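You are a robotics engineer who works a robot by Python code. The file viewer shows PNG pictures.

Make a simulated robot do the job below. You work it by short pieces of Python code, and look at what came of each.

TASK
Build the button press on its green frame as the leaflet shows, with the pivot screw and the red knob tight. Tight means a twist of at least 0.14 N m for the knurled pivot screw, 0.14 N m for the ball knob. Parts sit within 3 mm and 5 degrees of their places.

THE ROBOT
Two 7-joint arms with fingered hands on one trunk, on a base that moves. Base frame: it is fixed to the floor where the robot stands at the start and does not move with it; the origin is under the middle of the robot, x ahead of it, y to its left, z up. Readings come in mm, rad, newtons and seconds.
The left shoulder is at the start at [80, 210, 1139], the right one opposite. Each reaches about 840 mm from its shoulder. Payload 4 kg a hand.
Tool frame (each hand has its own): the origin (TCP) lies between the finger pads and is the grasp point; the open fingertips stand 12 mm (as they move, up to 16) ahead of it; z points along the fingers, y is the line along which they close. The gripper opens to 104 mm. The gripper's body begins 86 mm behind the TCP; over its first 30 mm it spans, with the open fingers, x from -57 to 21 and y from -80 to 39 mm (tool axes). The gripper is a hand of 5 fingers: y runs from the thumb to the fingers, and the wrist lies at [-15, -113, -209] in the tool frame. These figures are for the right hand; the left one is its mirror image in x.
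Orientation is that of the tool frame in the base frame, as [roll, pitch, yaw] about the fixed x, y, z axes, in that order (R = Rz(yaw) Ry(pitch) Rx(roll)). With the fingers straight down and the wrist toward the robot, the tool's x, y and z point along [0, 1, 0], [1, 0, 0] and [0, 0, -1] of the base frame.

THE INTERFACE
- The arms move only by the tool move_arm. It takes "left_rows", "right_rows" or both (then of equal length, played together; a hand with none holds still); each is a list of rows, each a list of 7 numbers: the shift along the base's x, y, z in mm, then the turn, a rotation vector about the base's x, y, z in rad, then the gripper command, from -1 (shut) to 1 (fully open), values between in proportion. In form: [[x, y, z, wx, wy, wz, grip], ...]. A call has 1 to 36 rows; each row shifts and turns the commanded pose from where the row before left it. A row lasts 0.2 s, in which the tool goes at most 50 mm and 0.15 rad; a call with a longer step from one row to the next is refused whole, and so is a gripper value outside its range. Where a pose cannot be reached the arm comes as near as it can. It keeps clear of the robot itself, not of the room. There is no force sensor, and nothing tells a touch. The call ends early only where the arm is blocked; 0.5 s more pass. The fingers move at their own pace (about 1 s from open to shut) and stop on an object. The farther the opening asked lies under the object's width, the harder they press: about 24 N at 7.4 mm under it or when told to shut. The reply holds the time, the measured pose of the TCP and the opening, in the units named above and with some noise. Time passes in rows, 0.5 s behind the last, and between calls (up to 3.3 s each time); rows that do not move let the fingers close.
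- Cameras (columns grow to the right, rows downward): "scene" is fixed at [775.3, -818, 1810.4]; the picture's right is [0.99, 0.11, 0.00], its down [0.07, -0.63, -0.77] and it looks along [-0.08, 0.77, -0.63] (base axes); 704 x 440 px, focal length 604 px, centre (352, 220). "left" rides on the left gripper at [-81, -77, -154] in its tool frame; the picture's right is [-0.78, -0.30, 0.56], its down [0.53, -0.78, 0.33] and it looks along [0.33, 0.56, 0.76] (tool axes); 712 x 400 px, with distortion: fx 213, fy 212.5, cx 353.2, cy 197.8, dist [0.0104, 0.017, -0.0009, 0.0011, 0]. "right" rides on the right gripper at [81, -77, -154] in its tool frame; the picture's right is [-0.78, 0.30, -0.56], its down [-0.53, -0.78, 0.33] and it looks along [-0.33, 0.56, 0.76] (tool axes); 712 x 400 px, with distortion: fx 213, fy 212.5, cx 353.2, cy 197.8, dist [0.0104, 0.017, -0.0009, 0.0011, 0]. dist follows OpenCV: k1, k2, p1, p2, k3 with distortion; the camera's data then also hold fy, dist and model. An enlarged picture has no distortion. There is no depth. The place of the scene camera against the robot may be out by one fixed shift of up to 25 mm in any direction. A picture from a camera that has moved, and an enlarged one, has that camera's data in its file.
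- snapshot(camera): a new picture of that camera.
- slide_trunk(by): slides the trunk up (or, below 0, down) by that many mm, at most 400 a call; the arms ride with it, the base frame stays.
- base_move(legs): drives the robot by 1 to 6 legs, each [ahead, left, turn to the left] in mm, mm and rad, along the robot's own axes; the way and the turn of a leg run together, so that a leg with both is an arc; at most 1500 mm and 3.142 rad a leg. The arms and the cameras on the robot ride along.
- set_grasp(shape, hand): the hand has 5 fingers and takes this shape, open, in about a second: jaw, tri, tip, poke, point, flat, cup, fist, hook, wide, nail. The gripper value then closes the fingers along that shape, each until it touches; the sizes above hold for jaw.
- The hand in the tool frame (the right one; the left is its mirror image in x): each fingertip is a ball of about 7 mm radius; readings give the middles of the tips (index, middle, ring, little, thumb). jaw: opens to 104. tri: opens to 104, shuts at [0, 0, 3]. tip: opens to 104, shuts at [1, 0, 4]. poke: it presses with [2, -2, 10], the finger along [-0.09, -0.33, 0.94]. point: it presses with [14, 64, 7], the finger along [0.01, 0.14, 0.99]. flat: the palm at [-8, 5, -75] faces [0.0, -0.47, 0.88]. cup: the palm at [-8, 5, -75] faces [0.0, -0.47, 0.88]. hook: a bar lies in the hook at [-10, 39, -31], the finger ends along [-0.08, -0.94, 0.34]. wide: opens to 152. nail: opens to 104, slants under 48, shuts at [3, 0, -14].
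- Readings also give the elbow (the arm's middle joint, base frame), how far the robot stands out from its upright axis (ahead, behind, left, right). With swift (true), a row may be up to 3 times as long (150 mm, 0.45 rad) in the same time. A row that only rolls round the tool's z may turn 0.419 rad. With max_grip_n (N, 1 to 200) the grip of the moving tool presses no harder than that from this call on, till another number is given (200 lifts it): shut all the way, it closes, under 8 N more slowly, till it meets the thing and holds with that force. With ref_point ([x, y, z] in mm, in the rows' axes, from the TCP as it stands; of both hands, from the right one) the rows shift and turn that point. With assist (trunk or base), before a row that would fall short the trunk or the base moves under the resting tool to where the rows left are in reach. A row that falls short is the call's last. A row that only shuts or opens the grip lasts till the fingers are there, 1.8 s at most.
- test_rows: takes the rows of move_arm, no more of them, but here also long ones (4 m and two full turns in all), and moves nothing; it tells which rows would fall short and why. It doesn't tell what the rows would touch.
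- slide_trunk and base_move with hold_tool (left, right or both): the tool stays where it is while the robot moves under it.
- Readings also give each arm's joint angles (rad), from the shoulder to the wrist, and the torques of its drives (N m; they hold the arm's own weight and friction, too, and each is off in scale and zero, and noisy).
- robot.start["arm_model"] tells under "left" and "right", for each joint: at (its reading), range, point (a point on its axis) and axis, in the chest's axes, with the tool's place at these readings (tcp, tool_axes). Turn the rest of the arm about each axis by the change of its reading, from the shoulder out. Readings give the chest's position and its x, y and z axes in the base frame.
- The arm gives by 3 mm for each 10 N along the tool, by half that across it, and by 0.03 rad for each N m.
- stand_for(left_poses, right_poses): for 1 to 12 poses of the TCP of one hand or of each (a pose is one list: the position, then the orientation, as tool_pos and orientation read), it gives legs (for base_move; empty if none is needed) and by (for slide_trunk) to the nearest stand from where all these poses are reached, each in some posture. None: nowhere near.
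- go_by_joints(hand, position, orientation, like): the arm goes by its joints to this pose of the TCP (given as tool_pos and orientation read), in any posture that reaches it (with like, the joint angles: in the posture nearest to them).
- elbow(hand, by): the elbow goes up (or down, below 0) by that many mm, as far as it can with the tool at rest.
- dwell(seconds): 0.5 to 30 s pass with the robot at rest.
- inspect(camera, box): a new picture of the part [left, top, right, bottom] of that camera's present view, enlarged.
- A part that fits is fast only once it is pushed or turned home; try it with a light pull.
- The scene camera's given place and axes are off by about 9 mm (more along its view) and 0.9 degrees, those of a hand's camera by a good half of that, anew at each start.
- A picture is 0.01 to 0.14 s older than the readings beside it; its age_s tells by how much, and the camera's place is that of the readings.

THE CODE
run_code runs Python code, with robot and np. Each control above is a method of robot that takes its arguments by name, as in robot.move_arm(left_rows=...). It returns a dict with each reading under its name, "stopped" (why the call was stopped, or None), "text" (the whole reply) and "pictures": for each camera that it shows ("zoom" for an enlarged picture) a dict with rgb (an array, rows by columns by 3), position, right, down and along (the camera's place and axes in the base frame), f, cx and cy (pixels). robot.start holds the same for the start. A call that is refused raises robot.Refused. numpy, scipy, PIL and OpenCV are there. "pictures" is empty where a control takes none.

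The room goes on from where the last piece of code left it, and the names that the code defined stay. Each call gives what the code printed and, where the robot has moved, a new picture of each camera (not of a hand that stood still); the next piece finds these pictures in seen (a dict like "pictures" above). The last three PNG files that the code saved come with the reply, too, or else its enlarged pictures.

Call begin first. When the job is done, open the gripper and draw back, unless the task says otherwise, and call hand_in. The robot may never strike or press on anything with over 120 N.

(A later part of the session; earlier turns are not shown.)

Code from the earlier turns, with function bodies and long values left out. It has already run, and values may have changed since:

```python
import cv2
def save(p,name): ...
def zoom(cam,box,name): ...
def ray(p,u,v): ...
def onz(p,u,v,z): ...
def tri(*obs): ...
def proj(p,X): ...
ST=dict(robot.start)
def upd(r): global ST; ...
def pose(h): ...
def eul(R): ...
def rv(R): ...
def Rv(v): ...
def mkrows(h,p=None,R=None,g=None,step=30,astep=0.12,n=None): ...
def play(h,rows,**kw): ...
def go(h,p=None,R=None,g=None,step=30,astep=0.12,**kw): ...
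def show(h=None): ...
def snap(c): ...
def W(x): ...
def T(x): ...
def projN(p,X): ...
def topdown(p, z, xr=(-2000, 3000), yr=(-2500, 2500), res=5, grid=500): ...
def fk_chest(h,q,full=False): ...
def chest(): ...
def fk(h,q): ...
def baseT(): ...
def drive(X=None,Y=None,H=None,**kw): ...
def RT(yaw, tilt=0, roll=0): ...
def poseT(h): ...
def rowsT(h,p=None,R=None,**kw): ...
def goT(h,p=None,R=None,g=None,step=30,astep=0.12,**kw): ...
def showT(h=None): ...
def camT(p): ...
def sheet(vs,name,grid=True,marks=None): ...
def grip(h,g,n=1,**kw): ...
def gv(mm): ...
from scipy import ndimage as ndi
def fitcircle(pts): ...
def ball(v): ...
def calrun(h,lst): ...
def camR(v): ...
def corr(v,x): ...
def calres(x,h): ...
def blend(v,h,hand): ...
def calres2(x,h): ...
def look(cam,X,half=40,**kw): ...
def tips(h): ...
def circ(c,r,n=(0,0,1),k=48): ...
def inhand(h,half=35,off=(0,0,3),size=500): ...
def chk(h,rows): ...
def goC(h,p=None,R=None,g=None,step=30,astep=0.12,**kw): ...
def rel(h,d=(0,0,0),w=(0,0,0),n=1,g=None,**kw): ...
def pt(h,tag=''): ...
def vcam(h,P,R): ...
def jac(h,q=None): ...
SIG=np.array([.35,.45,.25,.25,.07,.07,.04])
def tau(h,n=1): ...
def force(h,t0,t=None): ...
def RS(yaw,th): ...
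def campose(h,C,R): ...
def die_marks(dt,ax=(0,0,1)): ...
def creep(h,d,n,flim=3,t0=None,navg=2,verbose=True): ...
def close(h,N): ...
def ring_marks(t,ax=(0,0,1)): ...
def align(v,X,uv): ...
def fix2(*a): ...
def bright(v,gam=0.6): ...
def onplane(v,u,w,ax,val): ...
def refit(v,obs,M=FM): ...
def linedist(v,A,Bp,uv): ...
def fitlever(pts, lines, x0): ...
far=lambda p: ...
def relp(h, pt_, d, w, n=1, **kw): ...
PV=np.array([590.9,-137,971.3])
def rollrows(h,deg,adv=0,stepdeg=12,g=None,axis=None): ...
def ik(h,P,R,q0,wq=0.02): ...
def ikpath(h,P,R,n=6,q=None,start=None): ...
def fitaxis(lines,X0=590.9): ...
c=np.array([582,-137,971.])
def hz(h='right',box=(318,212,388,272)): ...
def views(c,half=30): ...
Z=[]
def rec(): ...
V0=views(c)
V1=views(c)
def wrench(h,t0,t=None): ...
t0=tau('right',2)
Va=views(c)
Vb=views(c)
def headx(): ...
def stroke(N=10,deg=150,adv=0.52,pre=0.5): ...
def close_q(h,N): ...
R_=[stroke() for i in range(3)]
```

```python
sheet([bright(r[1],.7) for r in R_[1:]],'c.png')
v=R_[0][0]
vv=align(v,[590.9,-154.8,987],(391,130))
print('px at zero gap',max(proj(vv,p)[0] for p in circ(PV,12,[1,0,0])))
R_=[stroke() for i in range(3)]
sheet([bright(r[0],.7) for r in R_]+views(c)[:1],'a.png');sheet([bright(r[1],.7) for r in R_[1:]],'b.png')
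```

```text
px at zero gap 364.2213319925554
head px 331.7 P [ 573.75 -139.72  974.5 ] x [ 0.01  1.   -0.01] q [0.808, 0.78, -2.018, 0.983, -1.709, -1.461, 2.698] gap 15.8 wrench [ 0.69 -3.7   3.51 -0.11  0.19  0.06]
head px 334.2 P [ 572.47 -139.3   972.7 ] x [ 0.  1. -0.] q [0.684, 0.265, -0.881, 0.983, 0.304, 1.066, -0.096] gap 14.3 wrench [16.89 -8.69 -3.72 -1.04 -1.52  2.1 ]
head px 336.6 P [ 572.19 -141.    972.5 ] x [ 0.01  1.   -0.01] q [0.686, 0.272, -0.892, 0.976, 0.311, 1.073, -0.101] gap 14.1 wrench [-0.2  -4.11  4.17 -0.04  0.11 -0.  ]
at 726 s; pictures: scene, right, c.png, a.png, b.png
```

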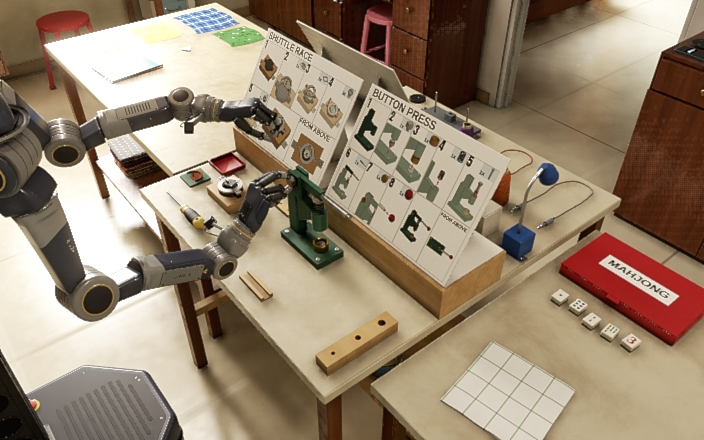

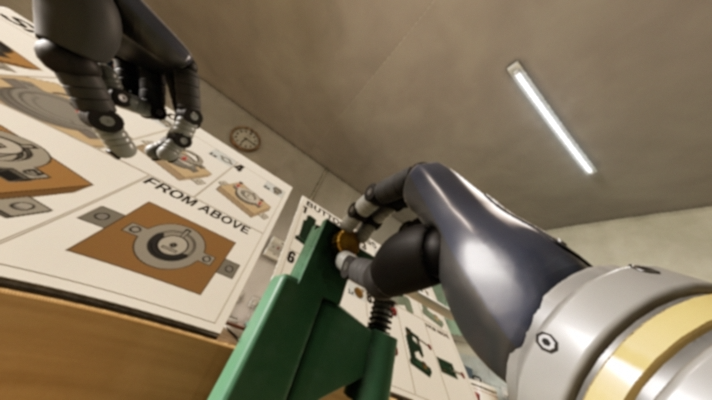

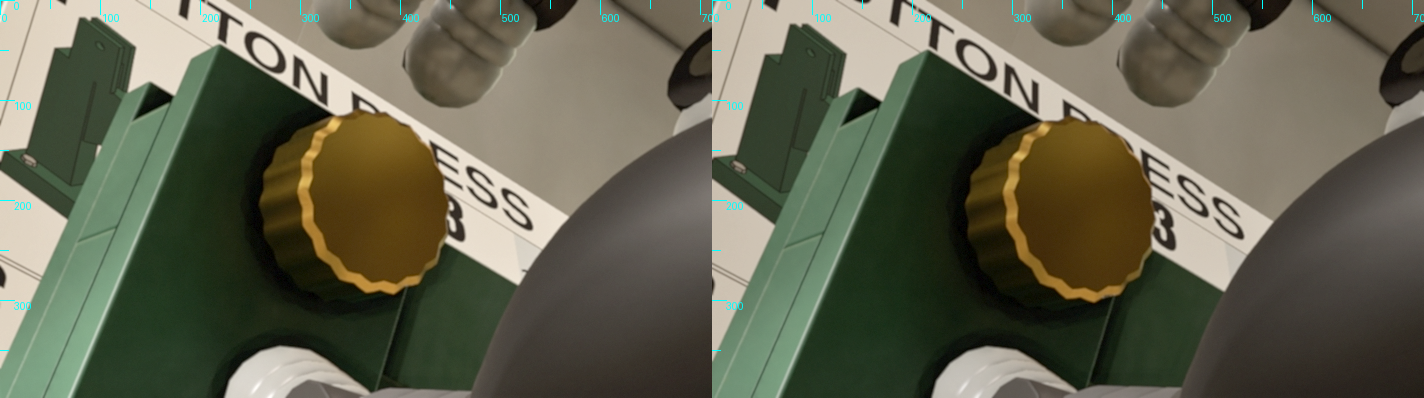

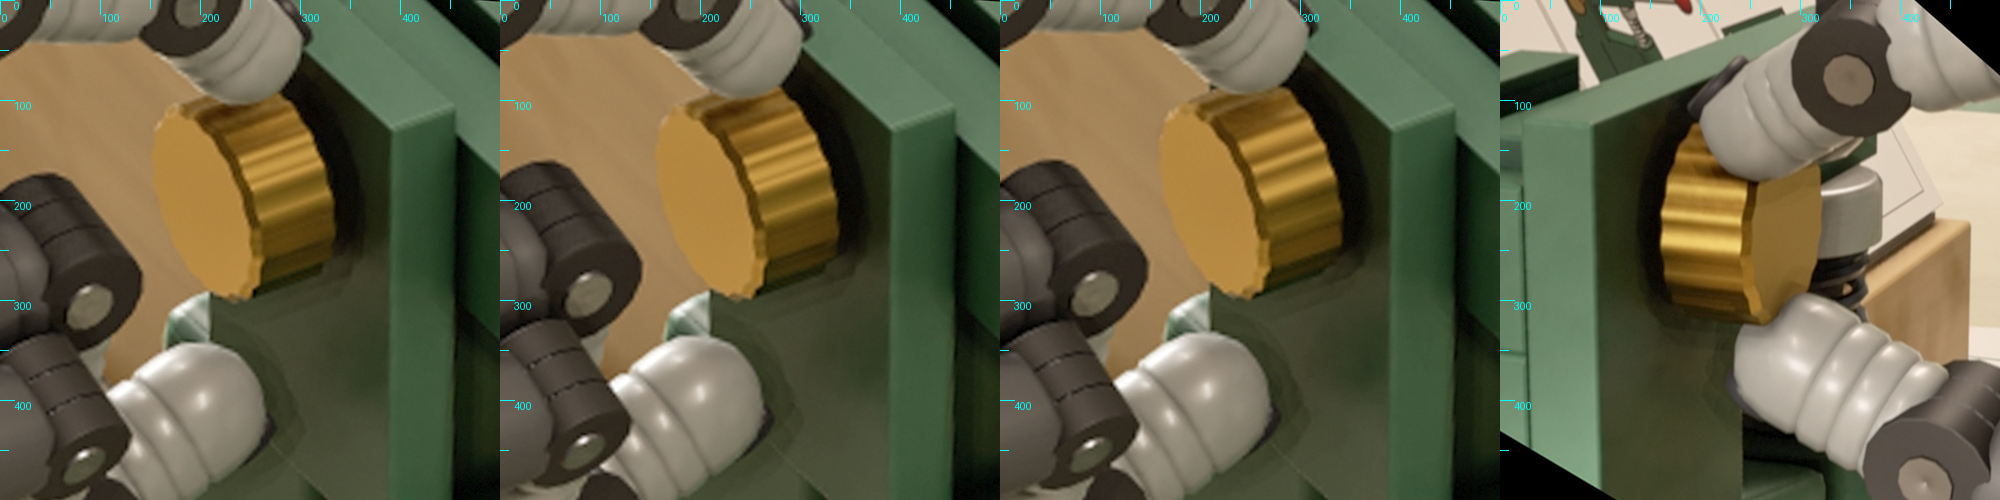

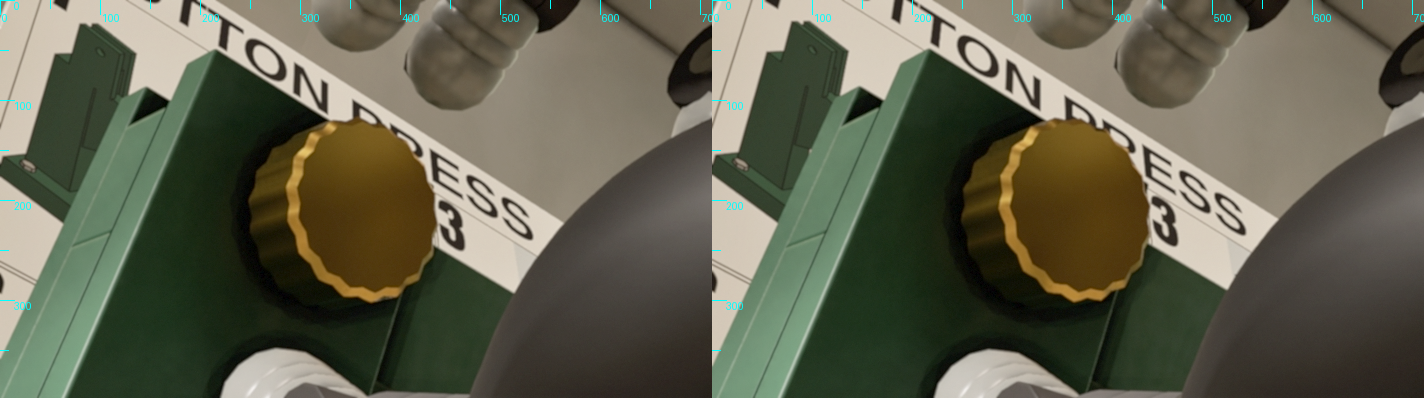

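```python
grip('right',gv(42));upd(robot.dwell(seconds=0.5));hx,v=headx();print(hx);pt('right')
rel('right',[3.8,-2.3,1.8]);pt('right');z1=hz();V0=views(c)
play('right',rollrows('right',-150,0,12,axis=[1,0,0]));z2=hz();V1=views(c);showT('right')
sheet([bright(z1,.7),bright(z2,.7)],'b.png');sheet(V0+V1,'a.png')
print(robot.test_rows(right_rows=rollrows('right',240,0,8))['text'][:300])
```

```text
336.4
 [ 572.47 -134.92  970.7 ] gap 43.1 tau [-0.33, 7.51, 1.02, 6.23, -0.02, 1.11, 0.08]
 [ 576.86 -138.17  973.1 ] gap 43.1 tau [-0.24, 7.25, 1.06, 6.35, -0.01, 1.01, 0.12]
right T [ 576.43 -138.45  973.  ] x [-0.   -0.87 -0.49] y [ 0.    0.49 -0.87] z [ 1. -0.  0.] gap 43.0 
  q [0.733, 1.719, -2.431, 1.681, -0.449, -0.478, -0.089] elb [ 249.47 -336.72 1311.1 ] tau [-0.46, 12.83, 4.03, -0.12, -0.19, -0.86, 0.03]
baseT [-40.38  81.11  -0.19] chest z 1249.9 t 731.3
every row is in reach
right fingertips at the last pose, as now bent (base frame): [[528.0, 293.0, 982.0], [528.0, 293.0, 965.0], [462.0, 277.0, 948.0], [456.0, 272.0, 937.0], [488.0, 333.0, 973.0]]
at 731 s; pictures: scene, right, b.png, a.png
```

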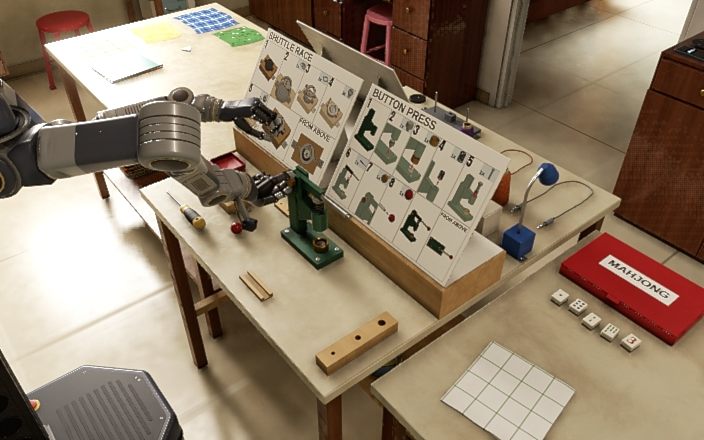

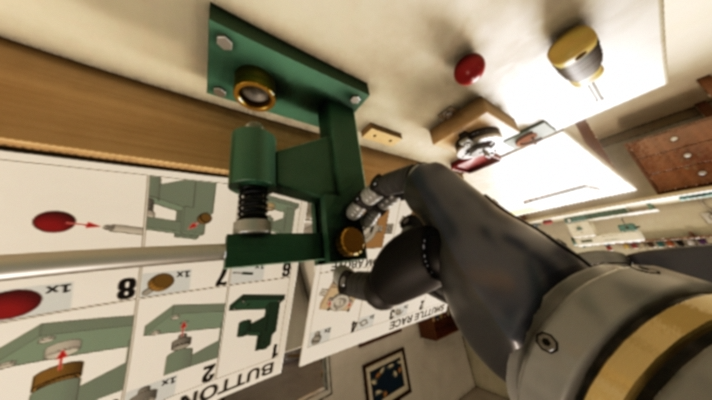

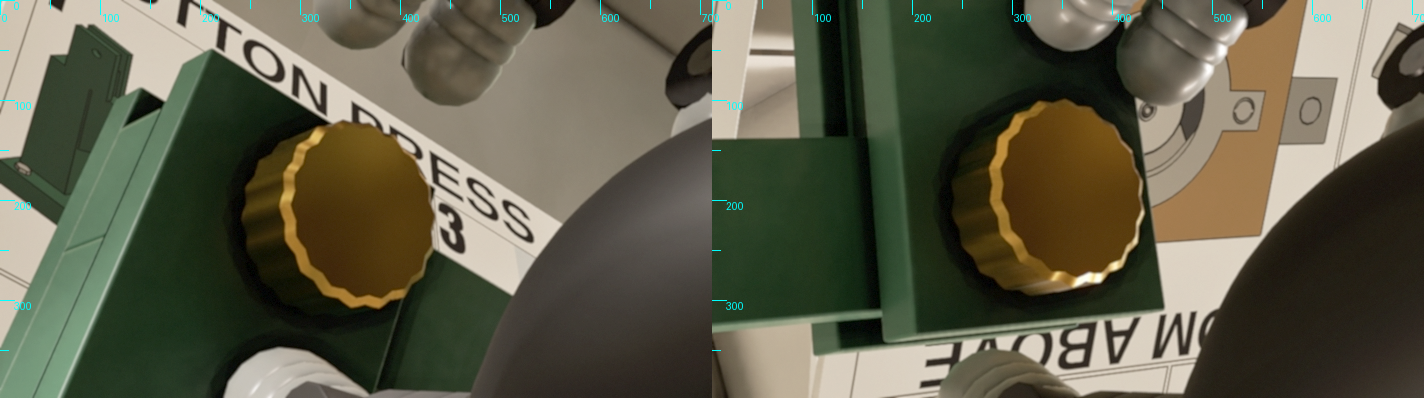

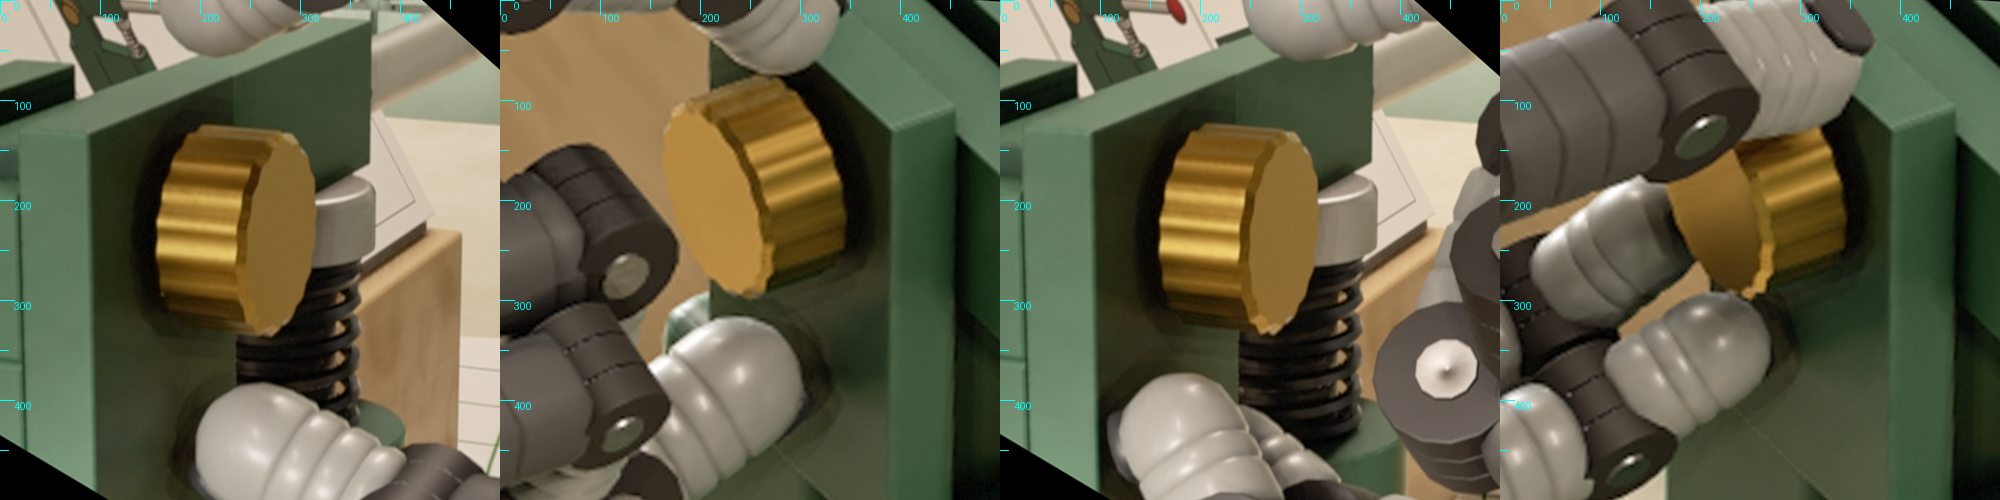

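```python
rel('right',[0.3,-0.7,-1.35]);close_q('right',10);pt('right')
for i in range(4):
    play('right',rollrows('right',60,0.25,8,axis=[1,0,0]));print(poseT('right')[0],ST['right_joint angles'],ST['right_joint torques'],ST['right_finger_gap'])
te=tau('right',3);V0=views(c)
grip('right',gv(42));upd(robot.dwell(seconds=0.5));tb=tau('right',3);print(wrench('right',tb,te));pt('right');z1=hz();V1=views(c)
sheet([bright(z1,.7)],'b.png');sheet(V0+V1,'a.png')
```

```text
[ 576.15 -137.6   971.  ] gap 16.5 tau [-0.03, 11.98, 4.27, -0.33, -0.34, -0.84, 0.06]
[ 577.14 -138.45  972.  ] [1.276, 0.625, -1.503, 1.377, -0.752, 0.541, -0.232] [0.19, 7.48, 4.29, 5.36, 0.9, -0.03, 0.07] 16.5
[ 577.07 -138.24  971.9 ] [0.937, 0.34, -1.061, 1.035, -0.087, 0.974, -0.194] [0.28, 7.26, 2.21, 5.23, 0.76, 0.59, 0.01] 17.0
[ 577.07 -138.24  971.9 ] [0.476, 0.267, -0.829, 0.998, 0.78, 1.103, -0.017] [0.04, 6.59, 1.3, 4.99, 0.02, 0.65, -0.1] 16.6
[ 577.21 -138.24  972.2 ] [0.168, 0.244, -0.616, 1.302, 1.667, 1.072, 0.072] [-1.14, 7.66, 0.44, 6.27, -0.91, -0.1, -0.07] 15.2
[-0.07 -0.69  1.02  0.01  0.02 -0.03]
 [ 577.14 -137.89  972.  ] gap 41.8 tau [-0.25, 8.31, 0.61, 6.29, -1.15, 0.17, 0.02]
at 747 s; pictures: scene, right, b.png, a.png
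```

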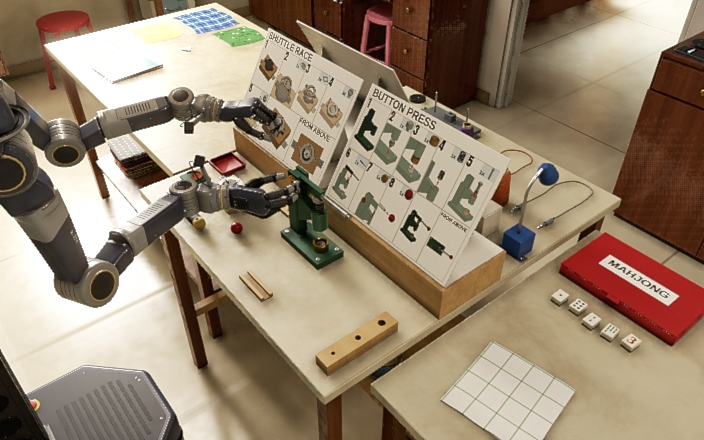

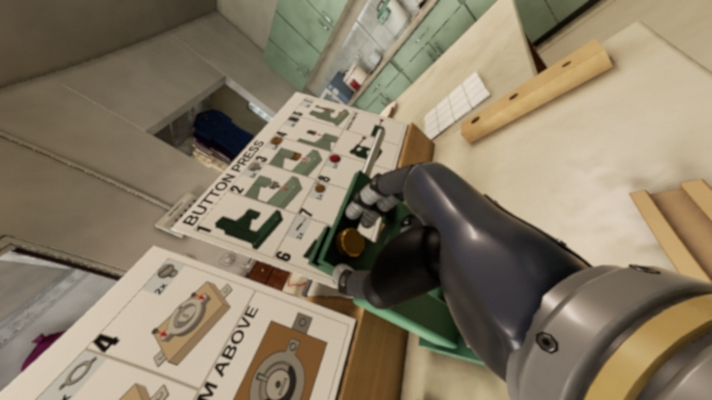

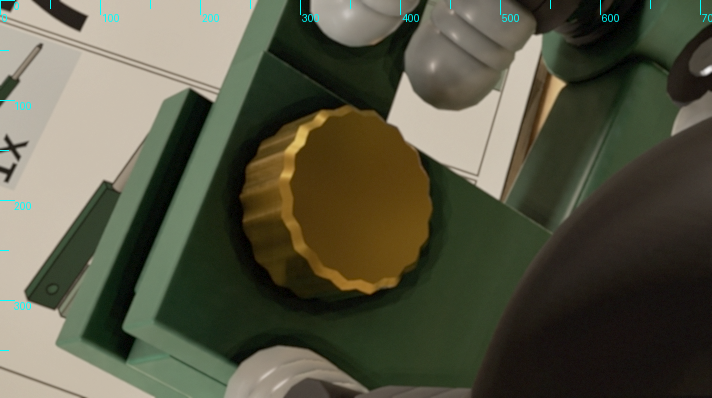

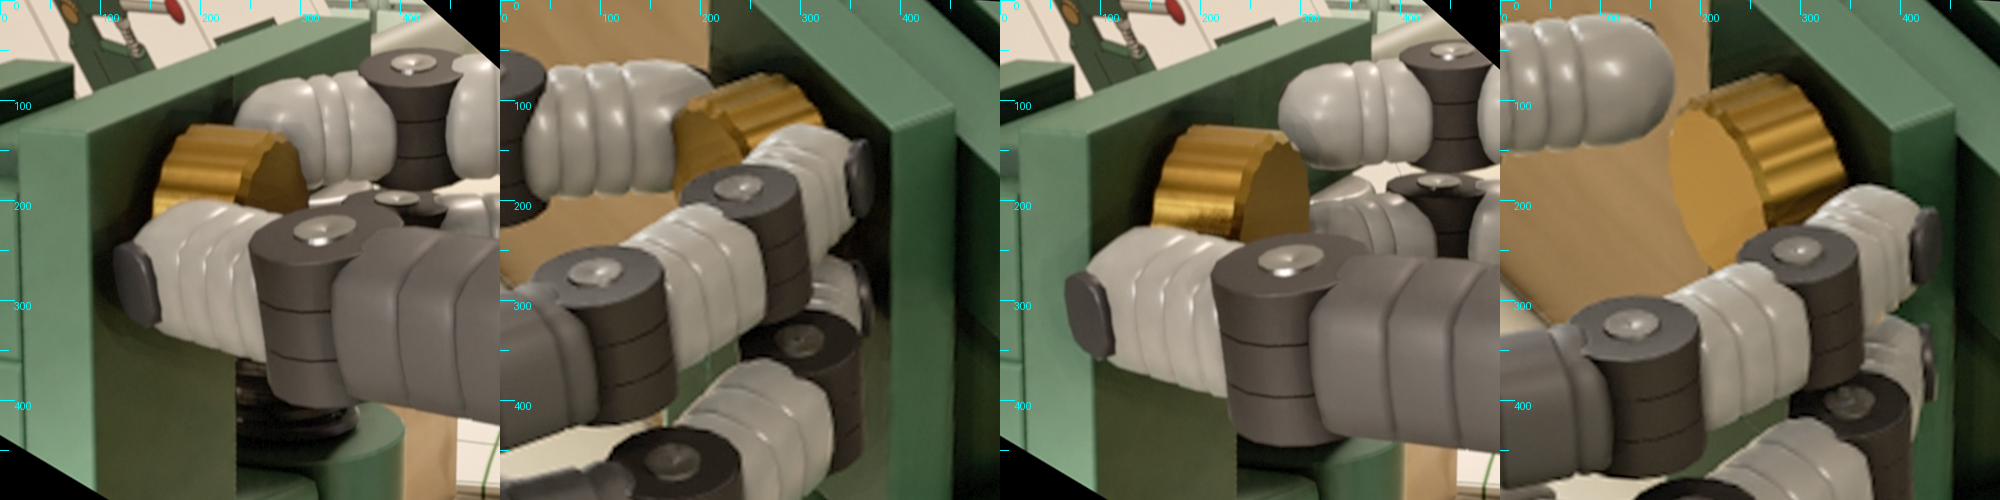

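```python
def stroke2(N=10,deg=180,adv=0.0,ax=(1,0,0),opn=42,pre=None):
    play('right',rollrows('right',-deg,0,12,axis=ax))
    if pre is not None: rel('right',pre)
    close_q('right',N)
    play('right',rollrows('right',deg,adv,8,axis=ax))
    te=tau('right',4);P1,R1=poseT('right');g=ST['right_finger_gap']
    grip('right',gv(opn));upd(robot.dwell(seconds=0.5));tb=tau('right',4);P2,R2=poseT('right')
    w=wrench('right',tb,te)
    print('P',P2,'defl',P1-P2,'gap',g,'F',w[:3],'M',np.round(w[3:],3).tolist(),'q',ST['right_joint angles'])
    return w
VV=[];ZZ=[]
for i in range(3):
    w=stroke2(10,180,0.45);VV.append(views(c)[0]);ZZ.append(bright(hz(),.7))
    if abs(w[3])>0.15: break
sheet(VV+views(c)[1:],'a.png');sheet(ZZ[-2:],'b.png')
```

```text
P [ 576.72 -136.75  970.6 ] defl [0.21 0.21 0.1 ] gap 17.2 F [0.97 0.67 1.54] M [-0.046, 0.029, -0.107] q [0.169, 0.244, -0.62, 1.293, 1.653, 1.073, 0.086]
P [ 577.85 -138.45  971.5 ] defl [-1.48 -4.88 -6.3 ] gap 4.2 F [ 0.66 -3.26 -7.4 ] M [0.0, 0.021, -0.203] q [0.166, 0.241, -0.606, 1.295, 1.649, 1.061, 0.087]
P [ 576.36 -139.37  972.  ] defl [-0.49 -3.75 -7.9 ] gap 8.5 F [-2.5  -3.11 -7.44] M [0.063, 0.244, 0.15] q [0.155, 0.239, -0.593, 1.295, 1.639, 1.061, 0.084]
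at 797 s; pictures: scene, a.png, b.png
```

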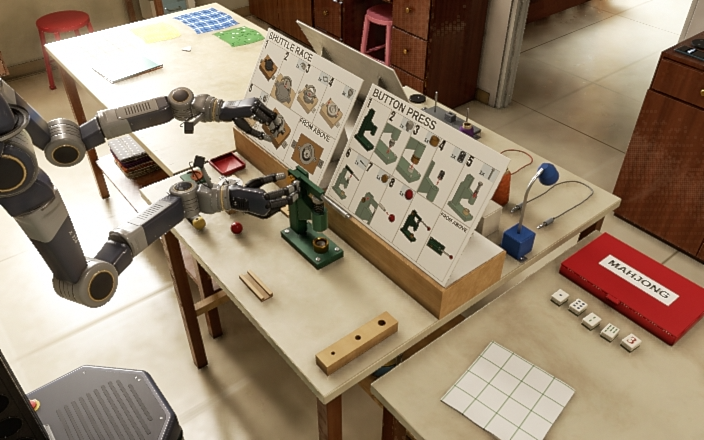

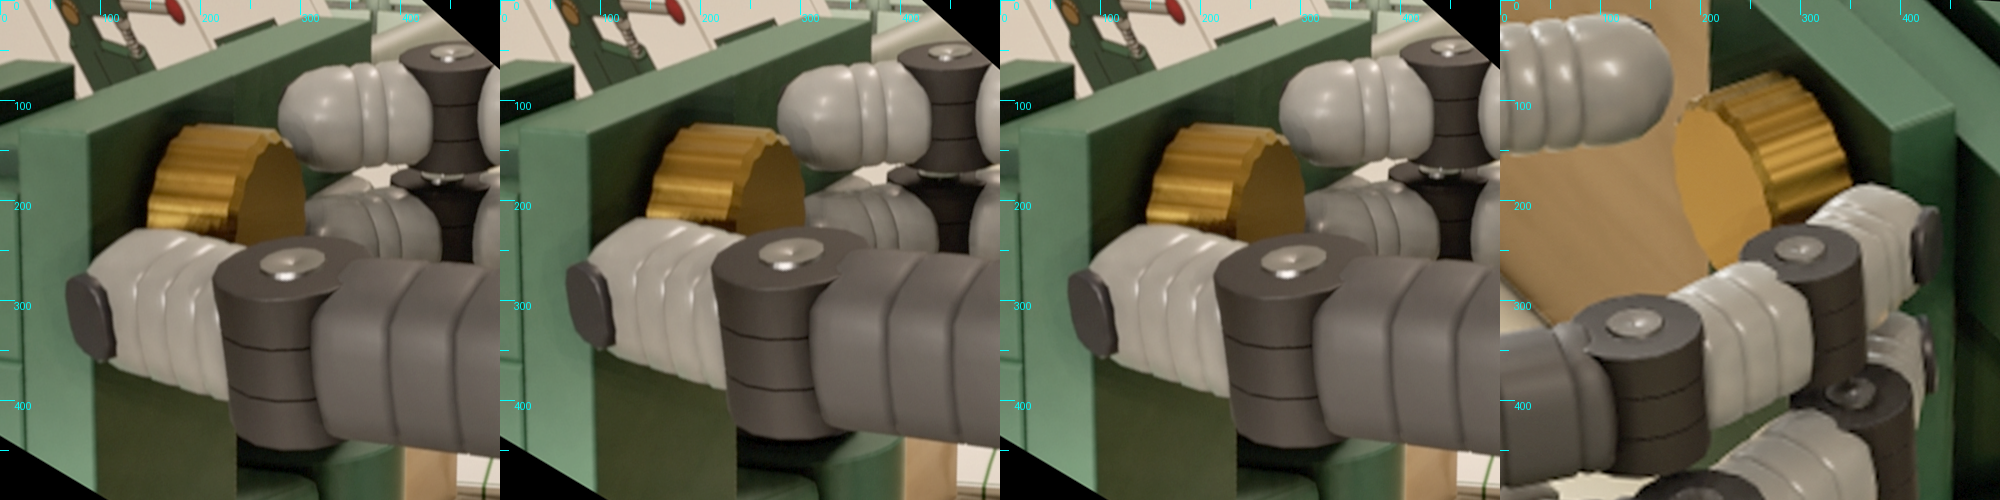

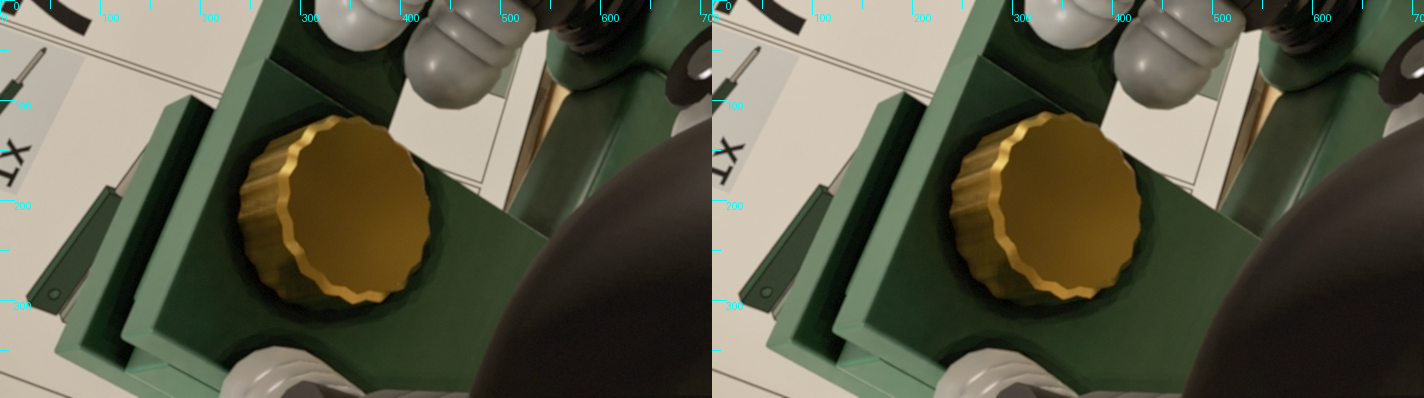

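```python
play('right',rollrows('right',-90,0,12,axis=[1,0,0]));z0=hz();hx,v0=headx();print(hx);pt('right')
close_q('right',18);print(ST['right_finger_gap'],ST['right_fingertips'])
play('right',rollrows('right',0.5,0,8,axis=[1,0,0]))
tb=tau('right',6);VS=[views(c,22)[0]];Rr=poseT('right')[1];qb=np.array(ST['right_joint angles'])
for i in range(6):
    play('right',rollrows('right',2.5,0,8,axis=[1,0,0]));te=tau('right',5);w=wrench('right',tb,te)
    print((i+1)*2.5,np.degrees(rv(poseT('right')[1]@Rr.T)),poseT('right')[0],ST['right_finger_gap'],'F',w[:3],'M',np.round(w[3:],3).tolist())
    if i in(1,3,5): VS.append(views(c,22)[0])
    if abs(w[3])>0.4: VS.append(views(c,22)[0]);break
sheet(VS[-4:],'a.png');sheet([bright(z0,.7),bright(hz(),.7)],'b.png')
```

```text
342.7
 [ 577.99 -139.3   970.7 ] gap 43.1 tau [0.08, 7.97, 0.64, 6.03, -0.06, 1.01, 0.08]
14.9 [[8.6, 14.3, 3.9], [-9.0, 13.4, 4.3], [-25.2, -5.1, -64.5], [-34.7, -6.8, -70.0], [0.0, -17.3, 2.3]]
2.5 [ 2.52  0.07 -0.46] [ 577.56 -138.88  971.6 ] 14.8 F [0.69 0.46 0.41] M [-0.036, 0.055, 0.062]
5.0 [ 5.39 -0.09 -0.4 ] [ 577.49 -138.66  971.5 ] 14.6 F [0.63 0.32 0.38] M [-0.033, 0.126, -0.027]
7.5 [ 7.5   0.21 -0.45] [ 577.71 -139.3   971.9 ] 15.1 F [ 1.45 -0.28 -1.83] M [0.028, -0.163, -0.161]
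10.0 [10.26 -0.07 -0.52] [ 577.71 -139.16  972.  ] 14.5 F [ 0.42  0.46 -1.91] M [-0.063, 0.207, -0.057]
12.5 [12.38  0.   -0.46] [ 577.56 -138.73  971.8 ] 14.2 F [ 0.89  0.65 -2.33] M [-0.079, 0.028, -0.082]
15.0 [15.01  0.1  -0.23] [ 577.71 -138.73  971.4 ] 14.8 F [ 0.09  0.89 -0.89] M [-0.088, 0.197, -0.094]
at 820 s; pictures: scene, right, a.png, b.png
```

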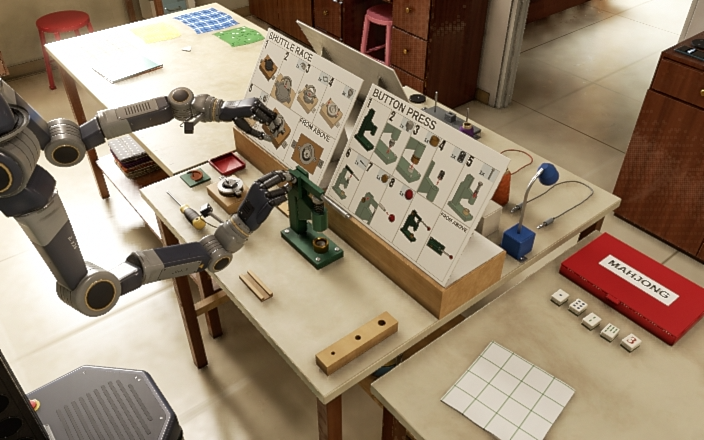

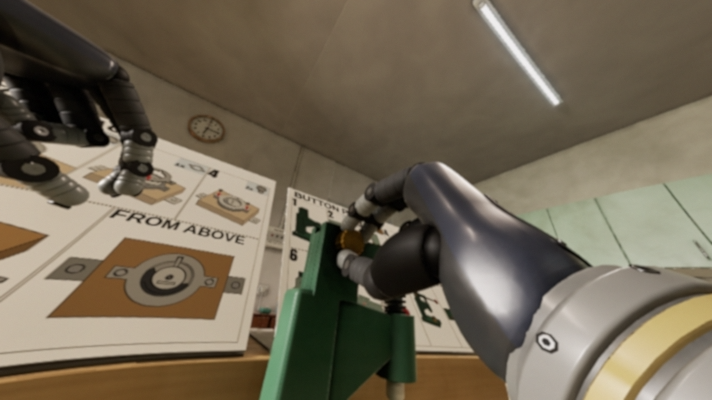

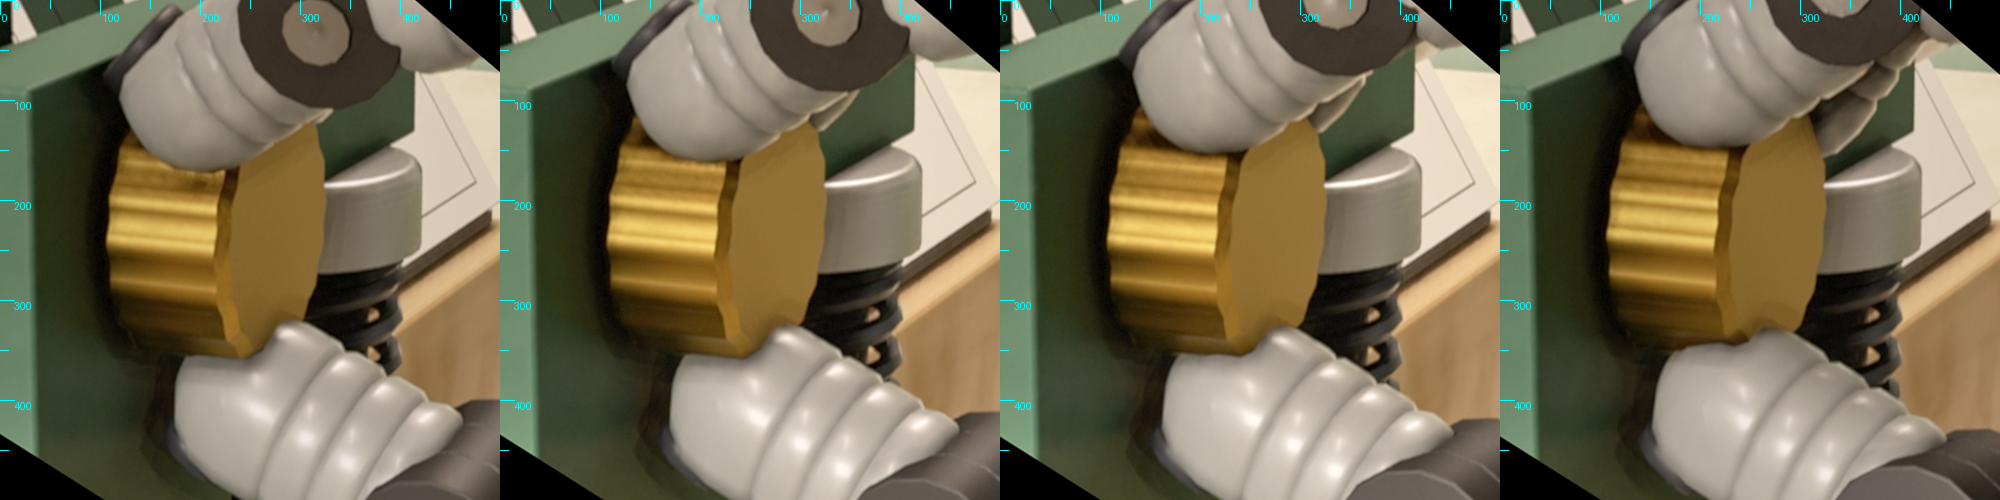

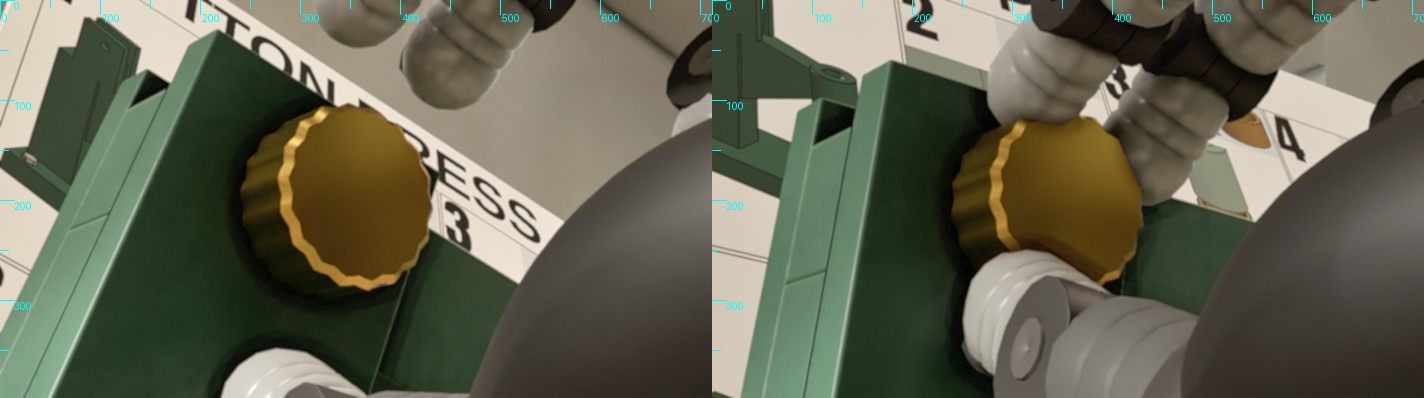

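```python
def phase(v,N=None):
    g=cv2.GaussianBlur(v['rgb'].astype(np.float32).sum(2),(0,0),1)
    im=v['rgb'].astype(np.float32);m=(im[...,0]>im[...,1]*1.08+3)&(im[...,2]<0.6*im[...,0])
    ys=np.arange(172,305);prof=g[ys,140:195].mean(1)
    phi=np.arcsin((ys-232)/132.);prof=np.log(prof);prof=prof-np.polyval(np.polyfit(phi,prof,3),phi)
    wdw=np.hanning(len(ys))
    if N is None: return [(n,round(abs((prof*wdw*np.exp(1j*n*phi)).sum()),1)) for n in range(12,26,2)]
    return -np.degrees(np.angle((prof*wdw*np.exp(1j*N*phi)).sum()))/N
print(phase(VS[0]));print([phase(v,18) for v in VS])
for i in range(8):
    play('right',rollrows('right',4,0,8,axis=[1,0,0]));te=tau('right',5);w=wrench('right',tb,te);v=views(c,22)[0];VS.append(v)
    print(15+(i+1)*4,'head %.1f'%phase(v,18),poseT('right')[0],ST['right_finger_gap'],'F',w[:3],'M',np.round(w[3:],3).tolist(),np.array(ST['right_fingertips'])[[0,1,4],0])
    if np.linalg.norm(w[:3])>8: break
sheet(VS[-8::2],'a.png');sheet([bright(hz(),.7)],'b.png')
```

```text
[(12, np.float64(7.5)), (14, np.float64(8.0)), (16, np.float64(8.4)), (18, np.float64(8.4)), (20, np.float64(8.0)), (22, np.float64(6.8)), (24, np.float64(4.9))]
[np.float64(-3.0025549976971826), np.float64(-2.590258955747285), np.float64(-2.704342941124872), np.float64(-0.19843643218700968)]
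19 head 2.0 [ 577.92 -138.1   971.5 ] 13.9 F [ 0.14  0.92 -0.15] M [-0.105, 0.014, -0.04] [  8.4 -10.2   0.1]
23 head 3.0 [ 577.92 -137.67  971.9 ] 13.9 F [1.67 1.77 0.61] M [-0.041, 0.15, -0.092] [  8.4 -10.2  -0.9]
27 head 6.4 [ 577.07 -137.82  972.8 ] 13.9 F [ 2.8   1.9  -0.49] M [-0.024, -0.141, -0.218] [  8.4 -10.2  -0.9]
31 head 6.7 [ 576.01 -139.16  972.2 ] 13.1 F [-0.25 -0.79 -0.2 ] M [0.089, 0.034, -0.266] [ 9.5 -7.4 -0.5]
35 head 6.5 [ 575.94 -138.52  972.4 ] 13.9 F [-0.36 -1.61  0.14] M [0.046, -0.163, -0.171] [ 9.5 -7.5  1.9]
39 head 6.3 [ 575.94 -138.1   972.8 ] 13.9 F [ 1.08 -0.67  0.79] M [0.164, -0.041, -0.297] [ 9.4 -7.5  0.9]
43 head 6.4 [ 577.35 -139.65  971.4 ] 14.1 F [-0.47  0.01  1.69] M [0.216, 0.02, -0.336] [10.4 -7.   1.1]
47 head 1.2 [ 577.07 -137.82  973.7 ] 12.8 F [0.34 0.62 0.98] M [0.197, -0.1, -0.508] [10.4 -7.8  1.8]
at 841 s; pictures: scene, right, a.png, b.png
```

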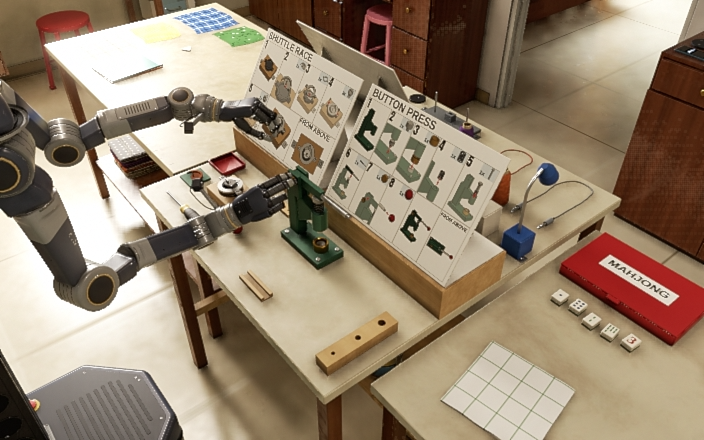

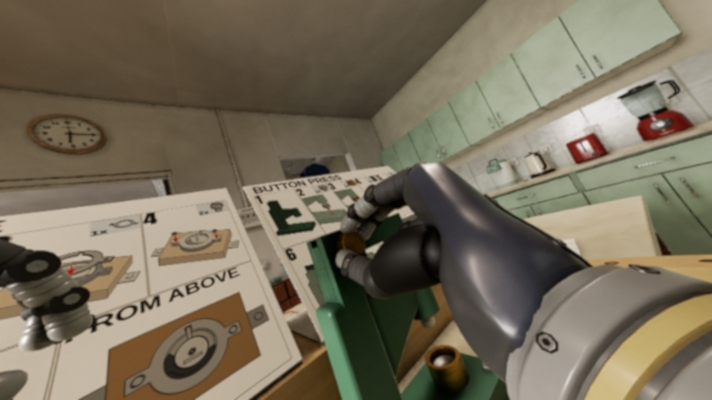

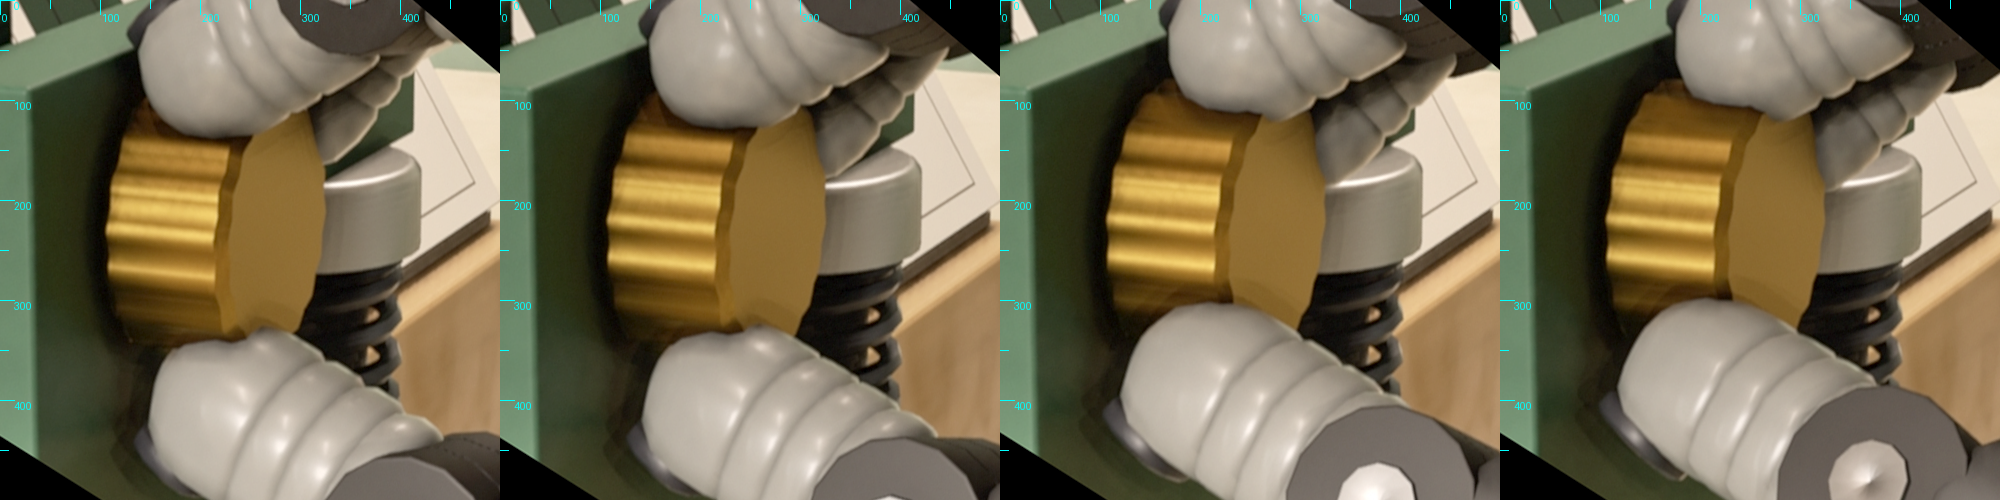

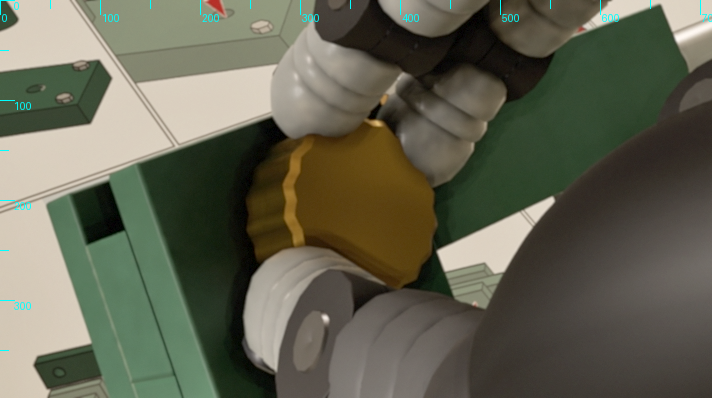

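```python
te=tau('right',12);P1,R1=poseT('right')
grip('right',gv(42));upd(robot.dwell(seconds=0.5));tb=tau('right',12);P2,R2=poseT('right')
w=wrench('right',tb,te);print('F',w[:3],'M',np.round(w[3:],3).tolist(),np.round(te-tb,3).tolist(),P1-P2,np.degrees(rv(R1@R2.T)))
J=jac('right');A=-J.T/SIG[:,None];print('sigma M',np.sqrt(np.diag(np.linalg.inv(A.T@A))/6))
play('right',rollrows('right',-47.5,0,12,axis=[1,0,0]));v=views(c,22)[0];print(phase(v,18));z0=hz();pt('right')
sheet([v,views(c)[1]],'a.png');sheet([bright(z0,.7)],'b.png')
```

```text
F [-0.54 -0.1   4.44] M [-0.157, -0.111, 0.016] [-0.033, -2.298, -0.168, -2.074, 0.713, -0.819, -0.082] [-0.99  0.57  2.1 ] [ 0.06 -0.2  -0.03]
sigma M [0.87 0.43 0.51 0.04 0.18 0.15]
0.8749925816155747
 [ 577.78 -137.82  971.5 ] gap 44.0 tau [-0.66, 8.14, 1.0, 6.18, 0.09, 1.15, 0.11]
at 855 s; pictures: scene, right, a.png, b.png
```

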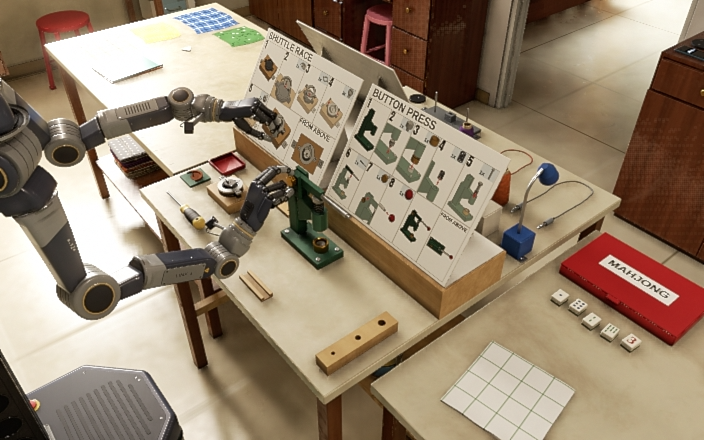

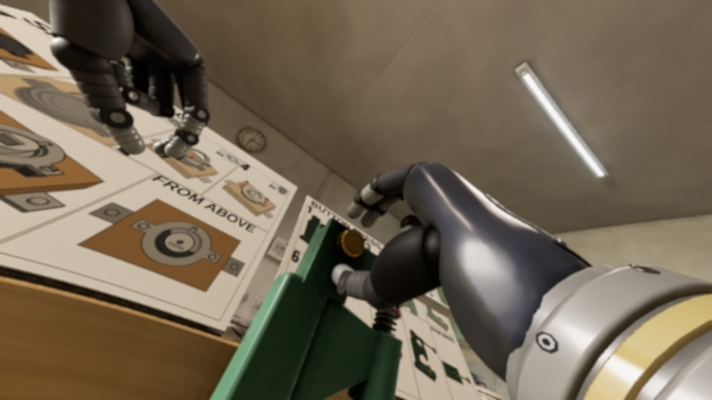

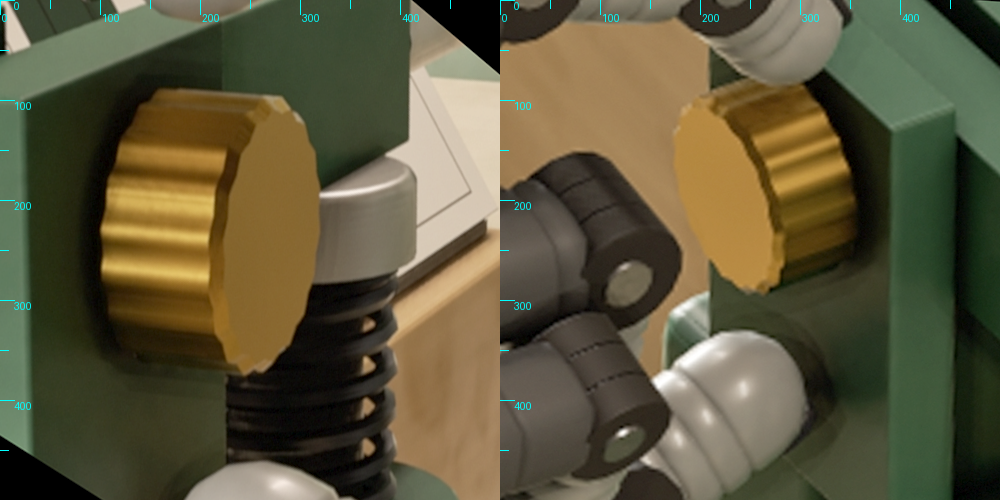

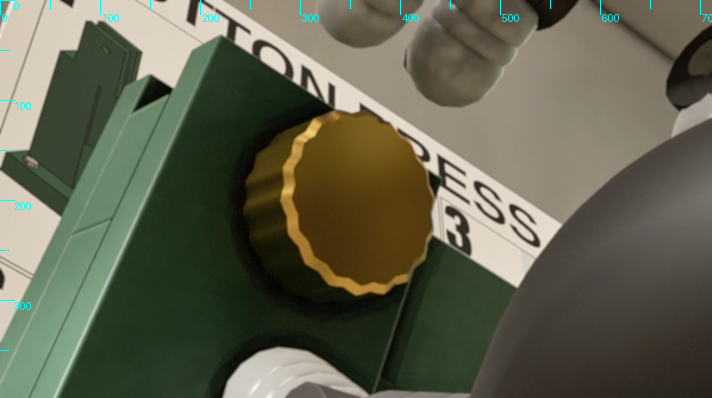

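```python
def phase_s():
    v=look('scene',np.array([582,-137,971.]),22,size=600)
    a=align(v,[590.9,-154.8,987],np.array([300,300])+(np.array([391,130])-250)*(300/22)/(250/30))
    g=cv2.GaussianBlur(v['rgb'].astype(np.float32).sum(2),(0,0),1.0)
    ph=np.radians(np.linspace(-5,85,120));prof=0
    for X in np.linspace(580.5,586.5,7):
        uv=np.array([proj(a,[X,-137-11.7*np.cos(p),971.3+11.7*np.sin(p)]) for p in ph])
        prof=prof+ndi.map_coordinates(g,[uv[:,1],uv[:,0]],order=1)
    prof=np.log(prof);prof-=np.polyval(np.polyfit(ph,prof,3),ph)
    z=(prof*np.hanning(len(ph))*np.exp(1j*18*ph)).sum()
    return -np.degrees(np.angle(z))/18,abs(z),v
def twist(N,deg,n=16,ax=(1,0,0),back=0,opn=42,push=0):
    if back: play('right',rollrows('right',-back,0,12,axis=ax))
    close_q('right',N);upd(robot.dwell(seconds=0.5));g0=ST['right_finger_gap']
    if push: rel('right',np.array(ax)*push)
    play('right',rollrows('right',deg,0,3,axis=ax))
    te=tau('right',n);g=ST['right_finger_gap'];P1=poseT('right')[0];ft=np.array(ST['right_fingertips'])[[0,1,4]]
    grip('right',gv(opn));upd(robot.dwell(seconds=0.5));tb=tau('right',n)
    w=wrench('right',tb,te);print('gap',g0,g,'F',w[:3],'twist %.3f'%(w[3:]@np.array(ax)),'M',w[3:],'defl',P1-poseT('right')[0],ft.tolist())
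    if push: rel('right',-np.array(ax)*push)
    play('right',rollrows('right',back-deg,0,12,axis=ax))
p0=phase_s();print(p0[:2]);PH=[p0]
for dg in(22,30):
    twist(200,dg);PH.append(phase_s());print(PH[-1][:2])
sheet([bright(p[2],.8) for p in PH],'a.png')
```

```text
(np.float64(8.046739942218887), np.float64(5.668064227902511))
gap 17.6 14.4 F [ 1.62 -2.41 -1.16] twist -0.211 M [-0.21  0.01 -0.01] defl [ 0.57 -3.11  0.3 ] [[10.4, 14.5, 2.9], [-8.2, 12.0, 3.6], [1.5, -17.0, 1.8]]
(np.float64(8.003131370089607), np.float64(5.967373426663435))
gap 14.8 0.2 F [-1.26 -9.15 -2.7 ] twist -0.068 M [-0.07 -0.12 -0.04] defl [ -0.35 -20.72   0.  ] [[12.6, 3.0, 2.6], [-8.6, -0.2, 0.8], [2.4, 1.3, -1.3]]
(np.float64(8.023975512294236), np.float64(5.817739194236773))
at 903 s; pictures: scene, a.png
```

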